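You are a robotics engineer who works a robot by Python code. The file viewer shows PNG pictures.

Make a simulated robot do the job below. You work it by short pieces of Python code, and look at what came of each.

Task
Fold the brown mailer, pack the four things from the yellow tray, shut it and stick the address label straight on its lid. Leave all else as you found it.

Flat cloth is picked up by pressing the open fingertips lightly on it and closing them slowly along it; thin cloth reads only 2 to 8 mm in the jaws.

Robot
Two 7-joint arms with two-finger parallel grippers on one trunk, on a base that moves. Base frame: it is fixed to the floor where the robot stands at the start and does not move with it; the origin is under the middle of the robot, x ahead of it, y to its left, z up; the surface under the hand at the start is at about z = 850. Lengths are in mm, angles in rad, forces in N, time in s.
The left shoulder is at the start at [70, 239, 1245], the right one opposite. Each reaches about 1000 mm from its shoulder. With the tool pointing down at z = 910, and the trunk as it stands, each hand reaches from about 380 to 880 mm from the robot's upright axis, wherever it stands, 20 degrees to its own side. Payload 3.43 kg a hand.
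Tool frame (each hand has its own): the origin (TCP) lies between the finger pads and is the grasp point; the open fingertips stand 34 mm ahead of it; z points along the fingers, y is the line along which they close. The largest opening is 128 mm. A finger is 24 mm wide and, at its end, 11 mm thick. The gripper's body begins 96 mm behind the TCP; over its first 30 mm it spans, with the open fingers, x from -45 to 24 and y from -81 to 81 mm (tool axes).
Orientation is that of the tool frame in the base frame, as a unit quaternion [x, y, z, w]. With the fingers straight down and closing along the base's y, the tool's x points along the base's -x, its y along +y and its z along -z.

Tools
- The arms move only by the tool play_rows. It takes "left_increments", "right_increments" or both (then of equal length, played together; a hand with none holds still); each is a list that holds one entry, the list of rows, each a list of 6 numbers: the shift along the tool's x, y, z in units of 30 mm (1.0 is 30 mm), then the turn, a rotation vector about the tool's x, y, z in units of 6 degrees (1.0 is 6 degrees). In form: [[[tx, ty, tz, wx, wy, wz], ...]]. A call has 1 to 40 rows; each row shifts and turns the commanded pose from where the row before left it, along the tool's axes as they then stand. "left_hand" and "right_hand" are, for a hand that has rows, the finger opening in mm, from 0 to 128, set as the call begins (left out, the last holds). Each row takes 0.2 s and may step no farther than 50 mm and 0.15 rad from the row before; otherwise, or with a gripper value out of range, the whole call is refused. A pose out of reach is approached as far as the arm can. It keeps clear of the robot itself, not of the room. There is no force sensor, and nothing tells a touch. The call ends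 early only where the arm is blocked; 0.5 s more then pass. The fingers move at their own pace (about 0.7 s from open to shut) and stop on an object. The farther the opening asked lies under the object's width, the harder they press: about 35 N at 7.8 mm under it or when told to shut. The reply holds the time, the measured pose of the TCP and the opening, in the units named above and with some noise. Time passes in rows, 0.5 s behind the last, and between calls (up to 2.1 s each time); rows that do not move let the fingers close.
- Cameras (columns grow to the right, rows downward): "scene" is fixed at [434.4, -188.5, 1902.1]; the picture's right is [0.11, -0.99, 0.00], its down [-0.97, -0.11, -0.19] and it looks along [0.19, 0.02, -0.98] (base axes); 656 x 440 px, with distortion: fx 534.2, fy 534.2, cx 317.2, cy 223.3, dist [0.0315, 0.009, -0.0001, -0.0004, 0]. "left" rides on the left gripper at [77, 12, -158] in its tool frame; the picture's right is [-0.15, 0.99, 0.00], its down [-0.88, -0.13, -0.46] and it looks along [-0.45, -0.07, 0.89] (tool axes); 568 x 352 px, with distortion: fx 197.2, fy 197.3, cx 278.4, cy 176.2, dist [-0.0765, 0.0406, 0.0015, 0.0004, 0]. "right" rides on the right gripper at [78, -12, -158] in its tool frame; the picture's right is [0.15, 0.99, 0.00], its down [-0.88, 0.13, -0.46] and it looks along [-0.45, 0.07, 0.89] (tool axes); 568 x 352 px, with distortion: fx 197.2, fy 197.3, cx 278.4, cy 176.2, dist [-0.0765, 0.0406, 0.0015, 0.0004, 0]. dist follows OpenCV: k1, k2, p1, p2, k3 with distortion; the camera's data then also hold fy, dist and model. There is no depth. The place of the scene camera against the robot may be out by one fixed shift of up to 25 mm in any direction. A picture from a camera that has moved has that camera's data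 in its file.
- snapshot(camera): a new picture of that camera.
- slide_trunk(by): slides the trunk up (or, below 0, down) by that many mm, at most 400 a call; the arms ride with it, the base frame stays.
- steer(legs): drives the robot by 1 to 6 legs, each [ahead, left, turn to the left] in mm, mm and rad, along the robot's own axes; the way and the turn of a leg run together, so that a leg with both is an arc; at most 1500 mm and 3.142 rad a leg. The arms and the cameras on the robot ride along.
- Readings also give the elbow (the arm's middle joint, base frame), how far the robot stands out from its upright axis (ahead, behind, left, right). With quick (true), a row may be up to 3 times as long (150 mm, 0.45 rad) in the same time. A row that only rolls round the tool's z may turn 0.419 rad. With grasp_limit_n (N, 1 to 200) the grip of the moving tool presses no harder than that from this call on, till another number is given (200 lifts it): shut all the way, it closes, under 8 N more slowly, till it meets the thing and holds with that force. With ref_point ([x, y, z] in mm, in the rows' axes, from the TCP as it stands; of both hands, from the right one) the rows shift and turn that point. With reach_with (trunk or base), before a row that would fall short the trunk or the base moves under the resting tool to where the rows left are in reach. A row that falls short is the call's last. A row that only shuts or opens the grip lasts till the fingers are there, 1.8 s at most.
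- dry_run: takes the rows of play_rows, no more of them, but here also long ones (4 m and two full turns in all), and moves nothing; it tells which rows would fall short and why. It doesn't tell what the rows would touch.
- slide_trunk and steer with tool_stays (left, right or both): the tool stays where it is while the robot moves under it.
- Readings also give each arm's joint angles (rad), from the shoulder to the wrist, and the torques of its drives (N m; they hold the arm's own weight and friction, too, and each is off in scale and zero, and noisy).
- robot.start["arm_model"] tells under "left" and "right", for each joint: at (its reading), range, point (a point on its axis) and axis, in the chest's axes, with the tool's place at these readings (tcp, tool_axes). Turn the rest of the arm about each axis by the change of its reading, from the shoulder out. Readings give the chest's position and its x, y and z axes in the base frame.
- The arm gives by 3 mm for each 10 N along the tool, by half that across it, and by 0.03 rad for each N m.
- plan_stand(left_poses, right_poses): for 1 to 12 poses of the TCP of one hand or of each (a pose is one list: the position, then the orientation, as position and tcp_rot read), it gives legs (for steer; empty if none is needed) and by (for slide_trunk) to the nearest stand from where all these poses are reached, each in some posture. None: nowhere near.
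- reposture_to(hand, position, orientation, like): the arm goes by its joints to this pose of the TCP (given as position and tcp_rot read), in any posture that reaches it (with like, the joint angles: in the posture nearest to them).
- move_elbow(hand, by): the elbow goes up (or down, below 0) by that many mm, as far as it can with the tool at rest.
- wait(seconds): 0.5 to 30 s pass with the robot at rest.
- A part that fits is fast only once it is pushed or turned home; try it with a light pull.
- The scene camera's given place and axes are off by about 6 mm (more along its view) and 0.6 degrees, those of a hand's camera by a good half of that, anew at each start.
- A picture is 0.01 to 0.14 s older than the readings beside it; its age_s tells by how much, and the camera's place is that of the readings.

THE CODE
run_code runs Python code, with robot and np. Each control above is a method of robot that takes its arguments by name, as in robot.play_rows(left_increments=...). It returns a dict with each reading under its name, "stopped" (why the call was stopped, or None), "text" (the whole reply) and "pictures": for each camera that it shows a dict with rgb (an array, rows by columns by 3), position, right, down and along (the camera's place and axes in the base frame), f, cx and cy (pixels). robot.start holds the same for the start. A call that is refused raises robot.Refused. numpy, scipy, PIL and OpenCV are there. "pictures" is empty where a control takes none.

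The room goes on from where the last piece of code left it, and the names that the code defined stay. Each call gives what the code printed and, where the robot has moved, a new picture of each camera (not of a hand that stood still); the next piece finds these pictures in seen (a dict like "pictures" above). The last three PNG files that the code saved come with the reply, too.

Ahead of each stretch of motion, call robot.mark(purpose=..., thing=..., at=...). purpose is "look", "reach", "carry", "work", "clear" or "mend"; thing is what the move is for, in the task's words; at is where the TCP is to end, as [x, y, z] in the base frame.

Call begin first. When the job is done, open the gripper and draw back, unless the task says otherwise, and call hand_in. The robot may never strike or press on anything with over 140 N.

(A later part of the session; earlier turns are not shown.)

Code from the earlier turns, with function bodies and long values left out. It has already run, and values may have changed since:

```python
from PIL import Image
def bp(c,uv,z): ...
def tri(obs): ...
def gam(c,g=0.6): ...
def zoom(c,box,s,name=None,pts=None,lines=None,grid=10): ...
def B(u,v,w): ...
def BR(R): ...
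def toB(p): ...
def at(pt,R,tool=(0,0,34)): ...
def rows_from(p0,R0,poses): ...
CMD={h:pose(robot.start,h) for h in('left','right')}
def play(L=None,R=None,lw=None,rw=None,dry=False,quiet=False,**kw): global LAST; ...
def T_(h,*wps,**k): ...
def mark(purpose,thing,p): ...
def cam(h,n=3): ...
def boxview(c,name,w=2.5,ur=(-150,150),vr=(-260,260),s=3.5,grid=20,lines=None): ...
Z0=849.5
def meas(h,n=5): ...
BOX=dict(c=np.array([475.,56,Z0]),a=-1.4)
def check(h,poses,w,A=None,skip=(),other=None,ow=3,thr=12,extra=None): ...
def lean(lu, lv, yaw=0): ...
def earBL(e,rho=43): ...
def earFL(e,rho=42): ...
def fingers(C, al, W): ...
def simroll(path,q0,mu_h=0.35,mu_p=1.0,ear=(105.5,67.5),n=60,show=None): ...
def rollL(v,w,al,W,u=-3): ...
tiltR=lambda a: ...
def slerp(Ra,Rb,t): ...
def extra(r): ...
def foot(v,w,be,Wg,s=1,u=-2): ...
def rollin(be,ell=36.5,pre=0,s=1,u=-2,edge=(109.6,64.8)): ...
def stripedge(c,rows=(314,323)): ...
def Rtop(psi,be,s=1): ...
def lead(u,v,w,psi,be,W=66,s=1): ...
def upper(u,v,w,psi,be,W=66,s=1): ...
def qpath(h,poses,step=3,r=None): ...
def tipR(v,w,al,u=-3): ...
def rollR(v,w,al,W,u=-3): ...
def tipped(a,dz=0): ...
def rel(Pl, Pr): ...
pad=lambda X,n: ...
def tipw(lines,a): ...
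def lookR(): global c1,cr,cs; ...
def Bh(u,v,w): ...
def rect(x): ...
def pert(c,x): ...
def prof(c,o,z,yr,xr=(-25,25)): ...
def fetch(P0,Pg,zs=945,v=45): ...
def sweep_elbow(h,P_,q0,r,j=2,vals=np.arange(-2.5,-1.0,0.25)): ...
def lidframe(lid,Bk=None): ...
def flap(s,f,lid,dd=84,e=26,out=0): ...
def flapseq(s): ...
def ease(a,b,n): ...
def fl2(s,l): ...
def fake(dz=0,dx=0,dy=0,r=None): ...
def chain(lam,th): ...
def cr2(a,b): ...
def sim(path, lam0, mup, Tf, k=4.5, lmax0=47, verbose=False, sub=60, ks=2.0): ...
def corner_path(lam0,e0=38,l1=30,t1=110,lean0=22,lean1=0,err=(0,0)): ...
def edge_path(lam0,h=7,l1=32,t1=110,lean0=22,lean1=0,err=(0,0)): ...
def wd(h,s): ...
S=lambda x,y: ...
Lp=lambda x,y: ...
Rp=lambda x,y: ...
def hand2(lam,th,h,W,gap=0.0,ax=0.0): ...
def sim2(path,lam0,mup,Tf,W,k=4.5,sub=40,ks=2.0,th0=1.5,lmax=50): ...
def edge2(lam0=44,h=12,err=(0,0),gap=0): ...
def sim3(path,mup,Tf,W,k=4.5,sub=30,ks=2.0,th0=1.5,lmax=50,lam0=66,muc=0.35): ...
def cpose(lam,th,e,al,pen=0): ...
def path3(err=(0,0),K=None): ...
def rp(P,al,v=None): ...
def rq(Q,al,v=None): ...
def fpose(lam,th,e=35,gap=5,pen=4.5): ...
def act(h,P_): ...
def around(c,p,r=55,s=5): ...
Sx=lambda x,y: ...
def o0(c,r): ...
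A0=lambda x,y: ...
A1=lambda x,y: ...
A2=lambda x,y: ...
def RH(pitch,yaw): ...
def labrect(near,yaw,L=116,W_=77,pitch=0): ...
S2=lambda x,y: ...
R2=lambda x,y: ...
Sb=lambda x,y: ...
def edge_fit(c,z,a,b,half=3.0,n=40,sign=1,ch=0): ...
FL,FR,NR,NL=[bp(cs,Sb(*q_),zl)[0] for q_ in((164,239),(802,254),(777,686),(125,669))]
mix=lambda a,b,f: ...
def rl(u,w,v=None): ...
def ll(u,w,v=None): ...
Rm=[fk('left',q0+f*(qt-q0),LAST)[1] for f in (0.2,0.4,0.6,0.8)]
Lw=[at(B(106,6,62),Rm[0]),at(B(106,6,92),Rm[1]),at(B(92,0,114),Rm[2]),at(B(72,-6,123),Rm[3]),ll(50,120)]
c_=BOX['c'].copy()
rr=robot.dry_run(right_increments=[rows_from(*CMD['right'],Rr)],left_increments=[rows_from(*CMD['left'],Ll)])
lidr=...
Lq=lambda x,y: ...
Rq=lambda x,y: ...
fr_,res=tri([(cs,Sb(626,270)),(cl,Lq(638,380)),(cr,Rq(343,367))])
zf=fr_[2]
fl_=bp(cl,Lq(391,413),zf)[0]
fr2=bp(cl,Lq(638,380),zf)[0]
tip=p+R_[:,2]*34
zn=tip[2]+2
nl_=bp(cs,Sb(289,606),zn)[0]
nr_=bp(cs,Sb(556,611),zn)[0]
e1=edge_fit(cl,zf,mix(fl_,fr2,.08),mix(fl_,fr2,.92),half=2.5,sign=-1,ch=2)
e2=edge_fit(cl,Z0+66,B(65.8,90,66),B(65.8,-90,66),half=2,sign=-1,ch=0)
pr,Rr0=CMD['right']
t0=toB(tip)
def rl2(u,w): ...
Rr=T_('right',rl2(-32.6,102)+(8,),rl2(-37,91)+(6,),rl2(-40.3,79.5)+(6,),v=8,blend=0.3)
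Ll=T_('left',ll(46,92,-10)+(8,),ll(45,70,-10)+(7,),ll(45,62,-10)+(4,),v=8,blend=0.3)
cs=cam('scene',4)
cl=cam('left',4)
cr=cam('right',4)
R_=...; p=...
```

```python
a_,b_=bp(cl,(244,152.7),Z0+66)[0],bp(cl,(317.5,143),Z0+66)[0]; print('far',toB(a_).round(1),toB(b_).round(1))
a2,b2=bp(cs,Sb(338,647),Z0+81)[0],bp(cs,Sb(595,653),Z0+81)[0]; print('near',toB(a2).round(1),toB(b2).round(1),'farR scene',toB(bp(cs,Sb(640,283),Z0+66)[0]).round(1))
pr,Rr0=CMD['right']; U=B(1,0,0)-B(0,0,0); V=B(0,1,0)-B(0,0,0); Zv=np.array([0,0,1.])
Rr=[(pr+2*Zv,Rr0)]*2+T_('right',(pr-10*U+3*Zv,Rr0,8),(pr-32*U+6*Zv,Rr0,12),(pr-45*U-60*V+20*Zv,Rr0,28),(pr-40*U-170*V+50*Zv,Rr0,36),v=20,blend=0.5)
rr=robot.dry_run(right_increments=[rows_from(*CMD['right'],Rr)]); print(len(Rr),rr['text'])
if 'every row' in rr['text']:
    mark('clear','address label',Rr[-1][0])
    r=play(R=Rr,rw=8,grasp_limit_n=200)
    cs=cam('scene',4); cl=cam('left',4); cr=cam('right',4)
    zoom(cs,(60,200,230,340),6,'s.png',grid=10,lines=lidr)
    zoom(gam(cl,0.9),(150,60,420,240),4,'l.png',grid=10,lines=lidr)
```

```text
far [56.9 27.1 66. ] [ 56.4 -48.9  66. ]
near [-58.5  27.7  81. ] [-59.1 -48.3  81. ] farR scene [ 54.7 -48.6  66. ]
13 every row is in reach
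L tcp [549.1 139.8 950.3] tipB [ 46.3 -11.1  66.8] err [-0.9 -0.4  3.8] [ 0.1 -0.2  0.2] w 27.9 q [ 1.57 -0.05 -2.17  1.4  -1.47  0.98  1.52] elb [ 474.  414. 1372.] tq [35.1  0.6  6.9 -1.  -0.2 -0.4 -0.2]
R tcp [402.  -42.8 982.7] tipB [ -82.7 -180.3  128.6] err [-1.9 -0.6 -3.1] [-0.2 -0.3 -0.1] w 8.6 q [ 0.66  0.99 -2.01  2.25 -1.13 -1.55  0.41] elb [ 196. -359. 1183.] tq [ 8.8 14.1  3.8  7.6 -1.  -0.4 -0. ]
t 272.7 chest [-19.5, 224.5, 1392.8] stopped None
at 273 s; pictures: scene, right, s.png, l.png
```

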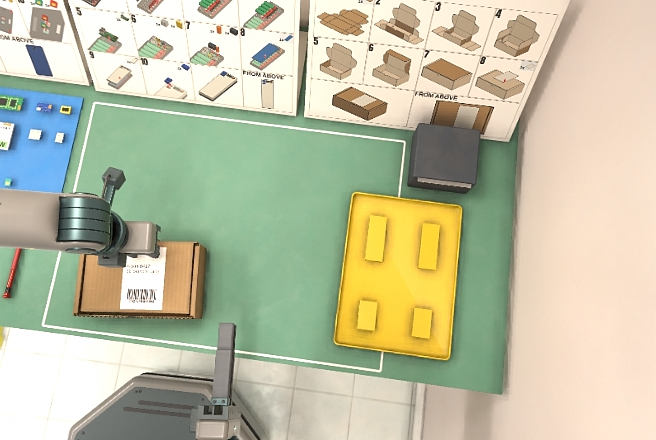

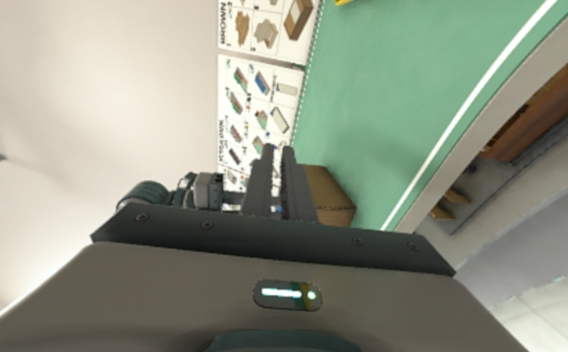

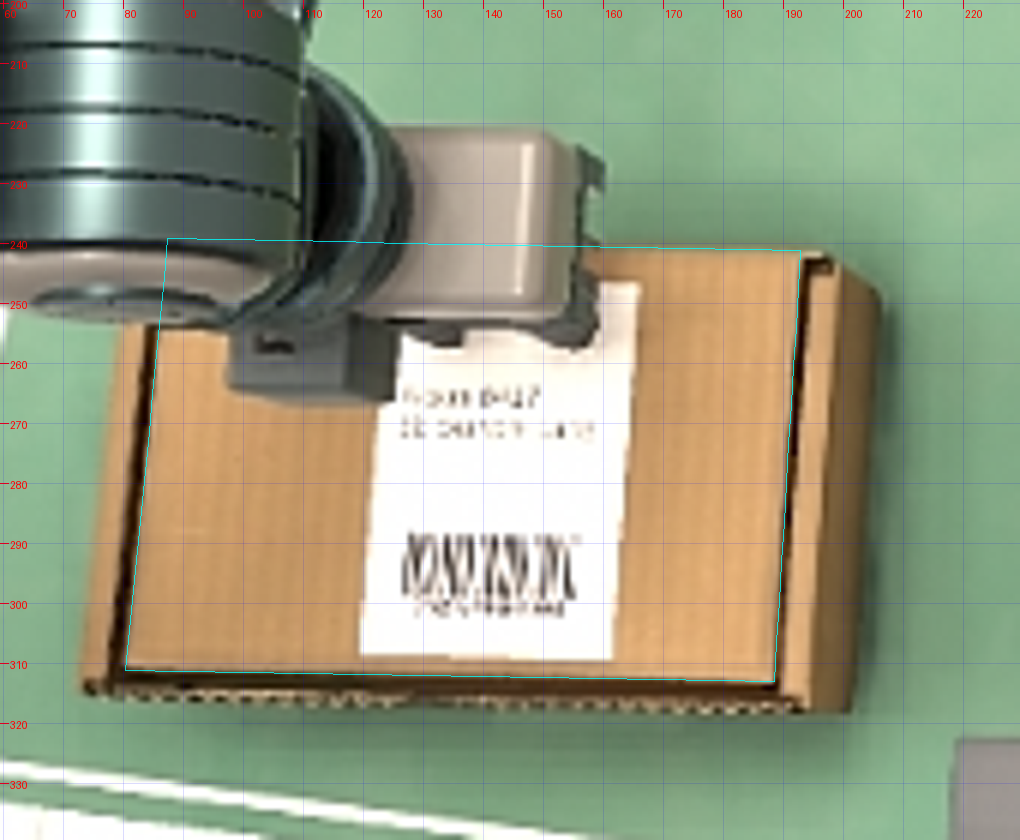

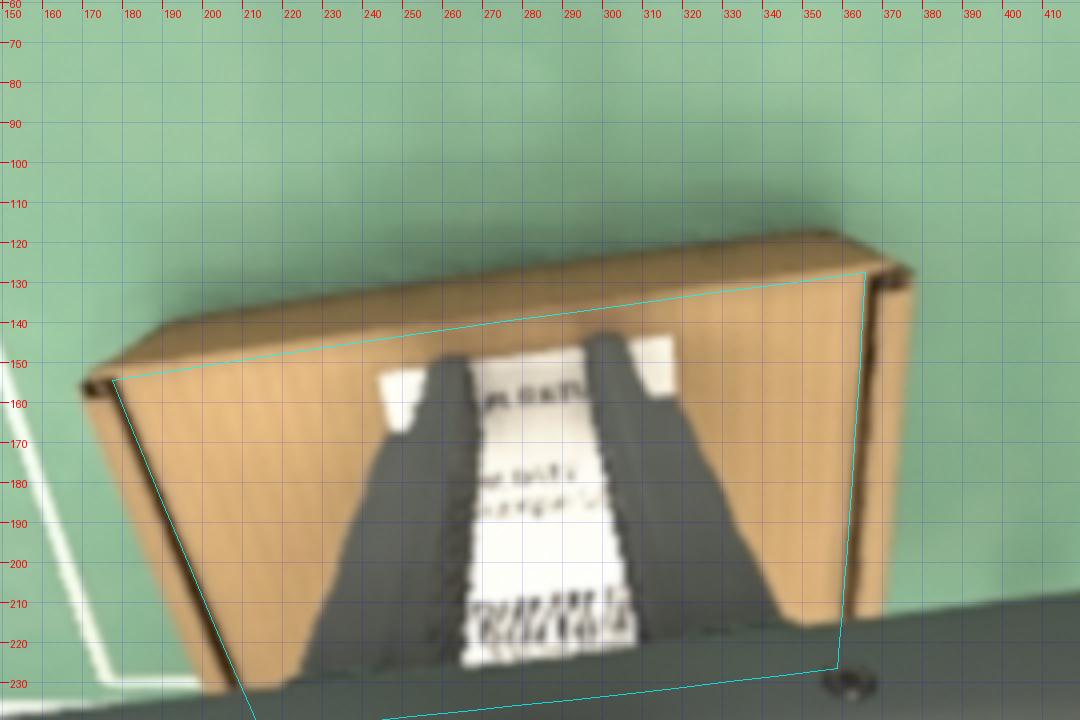

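```python
Rv2=BR(lean(-1.7,0,180)); top=lambda u:66.3+(u-46)*0.036
def l2(u,dw): return act('left',at(B(u,-9.7,top(u)+dw),Rv2))
us=[45,26,8,-10,-29,-48]; Ll=[]
for u0,u1 in zip(us[:-1],us[1:]): Ll+=[l2(u0-1,6),l2(u1+1,6),l2(u1,-3.5),l2(u1,-4.5)]
rr=robot.dry_run(left_increments=[rows_from(*CMD['left'],Ll)]); print(len(Ll),rr['text'])
if 'every row' in rr['text']:
    mark('work','address label',Ll[-1][0])
    r=play(L=Ll)
    cs=cam('scene',4); cl=cam('left',4)
    zoom(cs,(60,200,230,340),6,'s.png',grid=10,lines=lidr)
    zoom(gam(cl,0.9),(130,0,440,220),3.5,'l.png',grid=10,lines=lidr)
    p,R_=meas('left'); print(toB(p+R_[:,2]*34).round(1),(p-CMD['left'][0]).round(1))
```

```text
20 every row is in reach
L tcp [456.1 131.8 946.6] tipB [-46.  -10.9  63.1] err [-0.2 -0.4  3.7] [ 0.2 -0.2  0.2] w 27.6 q [ 1.61 -0.09 -2.22  1.7  -1.66  0.93  1.91] elb [ 471.  398. 1387.] tq [32.1  1.1  7.4 -0.4 -0.1 -0.  -0.2]
R tcp [401.6 -42.6 982.8] tipB [ -83.1 -180.1  128.7] err [-2.3 -0.4 -3. ] [-0.3 -0.2 -0.1] w 8.6 q [ 0.65  0.99 -2.01  2.25 -1.14 -1.56  0.41] elb [ 194. -356. 1178.] tq [ 9.6 12.8  3.4  7.  -0.9 -0.1  0. ]
t 277.0 chest [-19.5, 224.0, 1393.0] stopped None
[-47.5 -10.6  63. ] [-1.7 -0.2  3.6]
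at 277 s; pictures: scene, left, s.png, l.png
```

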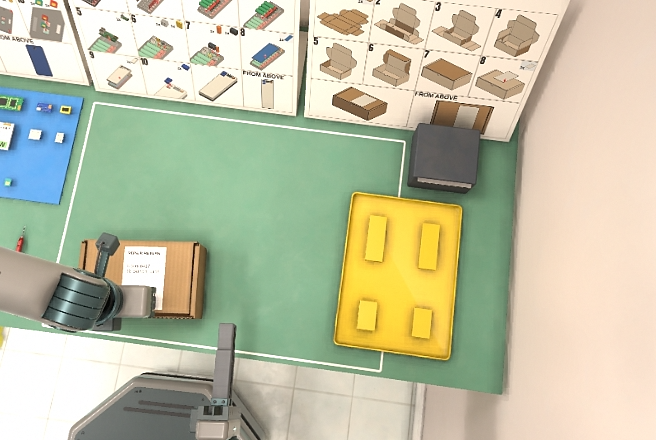

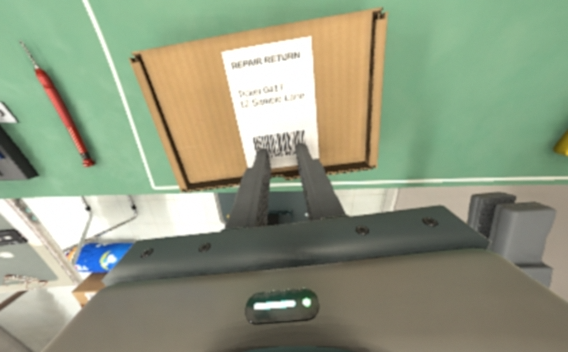

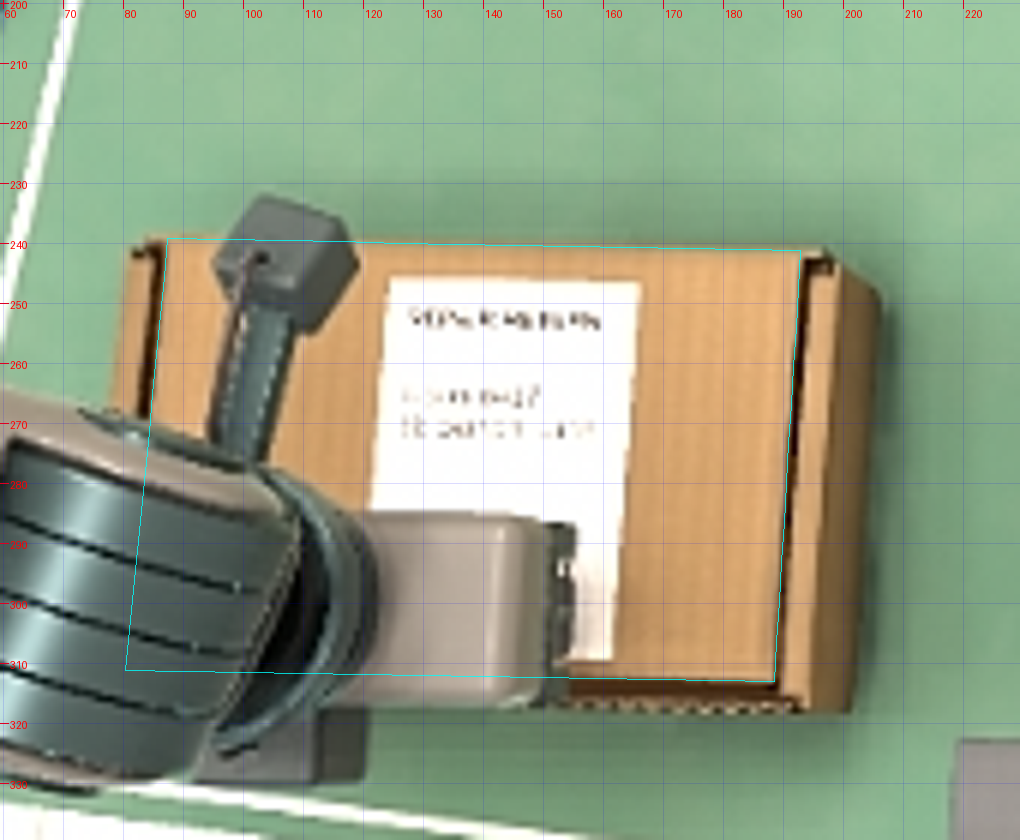

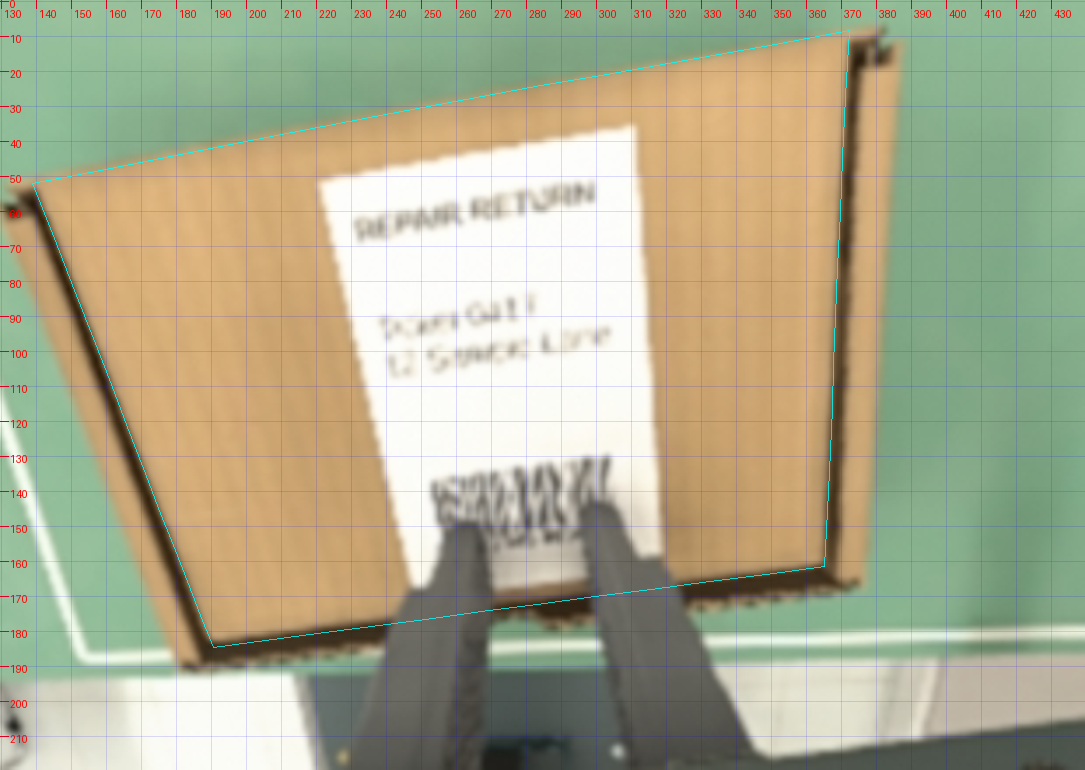

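```python
pl,Rl0=CMD['left']
Ll=T_('left',(pl+np.array([0,0,35]),Rl0,18),(pl+np.array([0,150,110]),Rl0,36),v=30,blend=0.8)
Rr=[CMD['right']]*len(Ll)
rr=robot.dry_run(left_increments=[rows_from(*CMD['left'],Ll)]); print(len(Ll),rr['text'])
if 'every row' in rr['text']:
    mark('clear','mailer',Ll[-1][0])
    r=play(L=Ll,R=Rr,rw=60)
    cs=cam('scene',8); cl=cam('left',4)
    zoom(cs,(60,200,230,340),6,'s.png',grid=0)
    st=robot.start['pictures']['scene']['rgb']
    Image.fromarray(np.vstack([st,cs['rgb']]).astype(np.uint8)).resize((984,1320),Image.BICUBIC).save('cmp.png')
    zoom(gam(cl,0.9),(280,20,568,230),3.8,'l.png',grid=0)
```

```text
9 every row is in reach
L tcp [ 453.4  283.3 1050.9] tipB [-35.4 140.2 167.4] err [-2.9  1.1 -2. ] [ 0.2 -0.1  0.2] w 28.0 q [ 1.85  0.28 -2.22  2.09 -1.65  0.96  1.85] elb [ 455.  558. 1486.] tq [36.5  1.4  8.4 -0.   0.2  0.  -0.2]
R tcp [401.8 -42.9 982.6] tipB [ -82.9 -180.4  128.5] err [-2.1 -0.7 -3.2] [-0.1 -0.2 -0.2] w 60.1 q [ 0.66  1.   -2.01  2.25 -1.14 -1.55  0.41] elb [ 194. -358. 1178.] tq [ 9.4 14.   3.4  7.5 -0.9 -0.2 -0. ]
t 279.4 chest [-19.5, 223.1, 1391.4] stopped None
at 279 s; pictures: scene, right, left, s.png, cmp.png, l.png
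```

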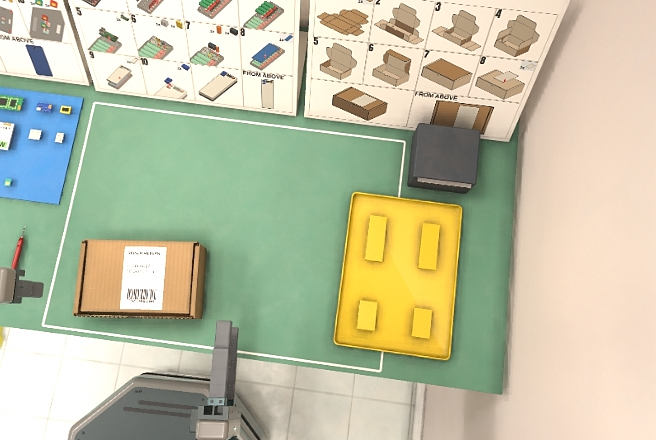

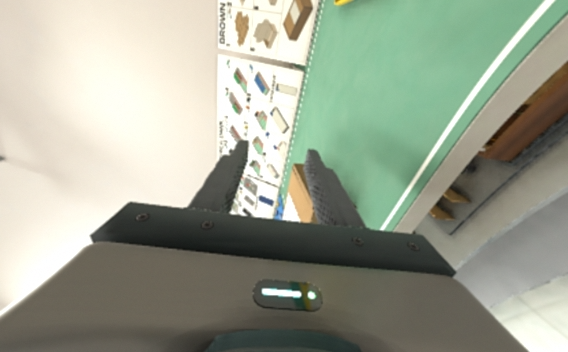

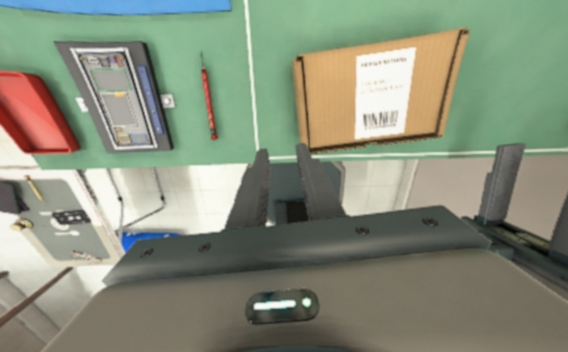

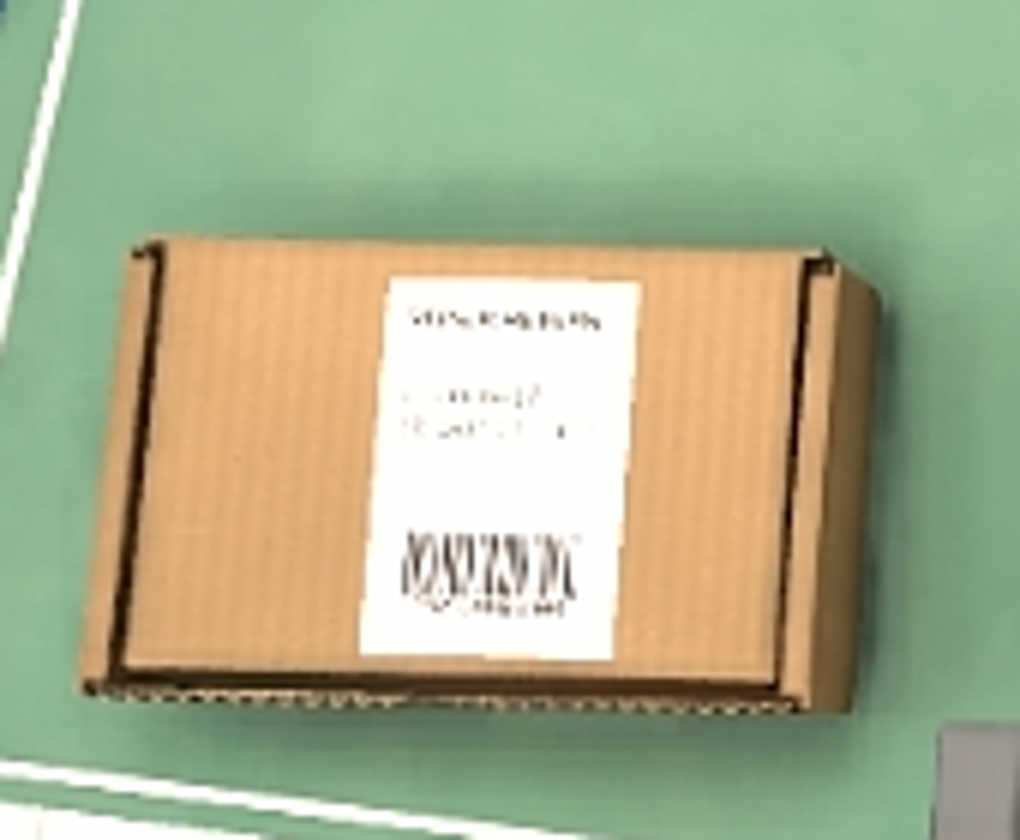

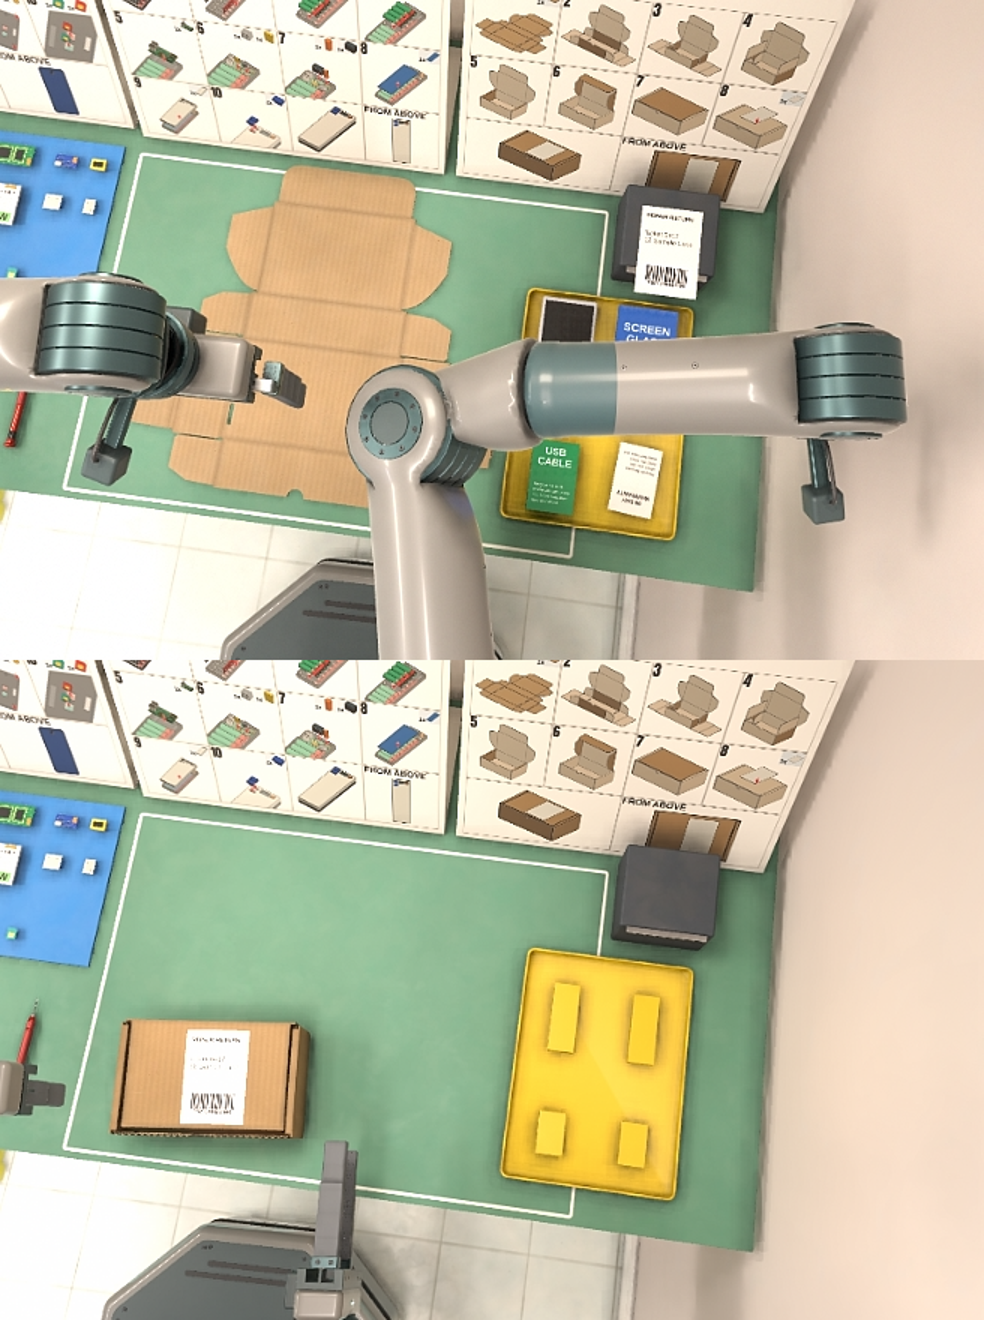

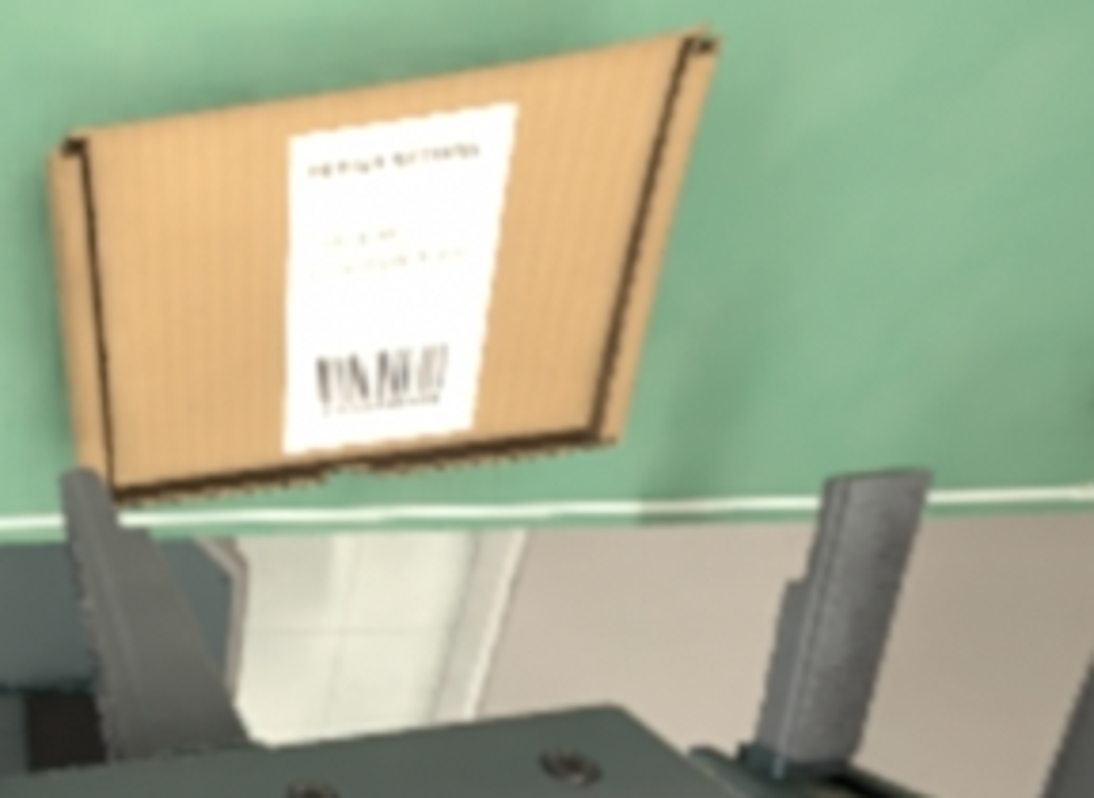

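```python
cs=cam('scene',10); zl=Z0+64.5
Q=[bp(cs,Sb(*q_),zl)[0] for q_ in((389,277),(641,283),(612,659),(359,652))]
print([toB(q_).round(1)[:2].tolist() for q_ in Q])
for i,nm in enumerate(('far','right','near','left')):
    a_,b_=Q[i],Q[(i+1)%4]; e=edge_fit(cs,zl,mix(a_,b_,.08),mix(a_,b_,.92),half=2,sign=-1,ch=2); print(nm,round((e[2]-BOX['a']+45)%90-45,2),toB((e[0]+e[1])/2).round(1))
for nm,a_,b_,chn in(('far',FL,FR,(1,-1,0)),('right',FR,NR,0),('near',NR,NL,0),('left',NL,FL,0)):
    e=edge_fit(cs,914.5,mix(a_,b_,.08),mix(a_,b_,.92),half=2,sign=-1,ch=chn); print('lid',nm,round((e[2]-BOX['a']+45)%90-45,2),toB((e[0]+e[1])/2).round(1))
```

```text
[[55.3, 29.2], [54.9, -48.5], [-60.2, -48.7], [-59.3, 27.4]]
far -0.3 [55.3 -9.7 64.5]
right 0.1 [ -2.6 -48.5  64.5]
near -0.99 [-60.1 -10.6  64.5]
left 0.93 [-2.  28.4 64.5]
lid far -0.27 [66.2  0.7 65. ]
lid right -0.08 [ -1.3 -97.5  65. ]
lid near -0.18 [-65.5  -1.3  65. ]
lid left 0.44 [ 0.2 97.4 65. ]
at 279 s; pictures: none, as the robot has not moved
```

Request:
hand_in()

```text
Handed in.
```

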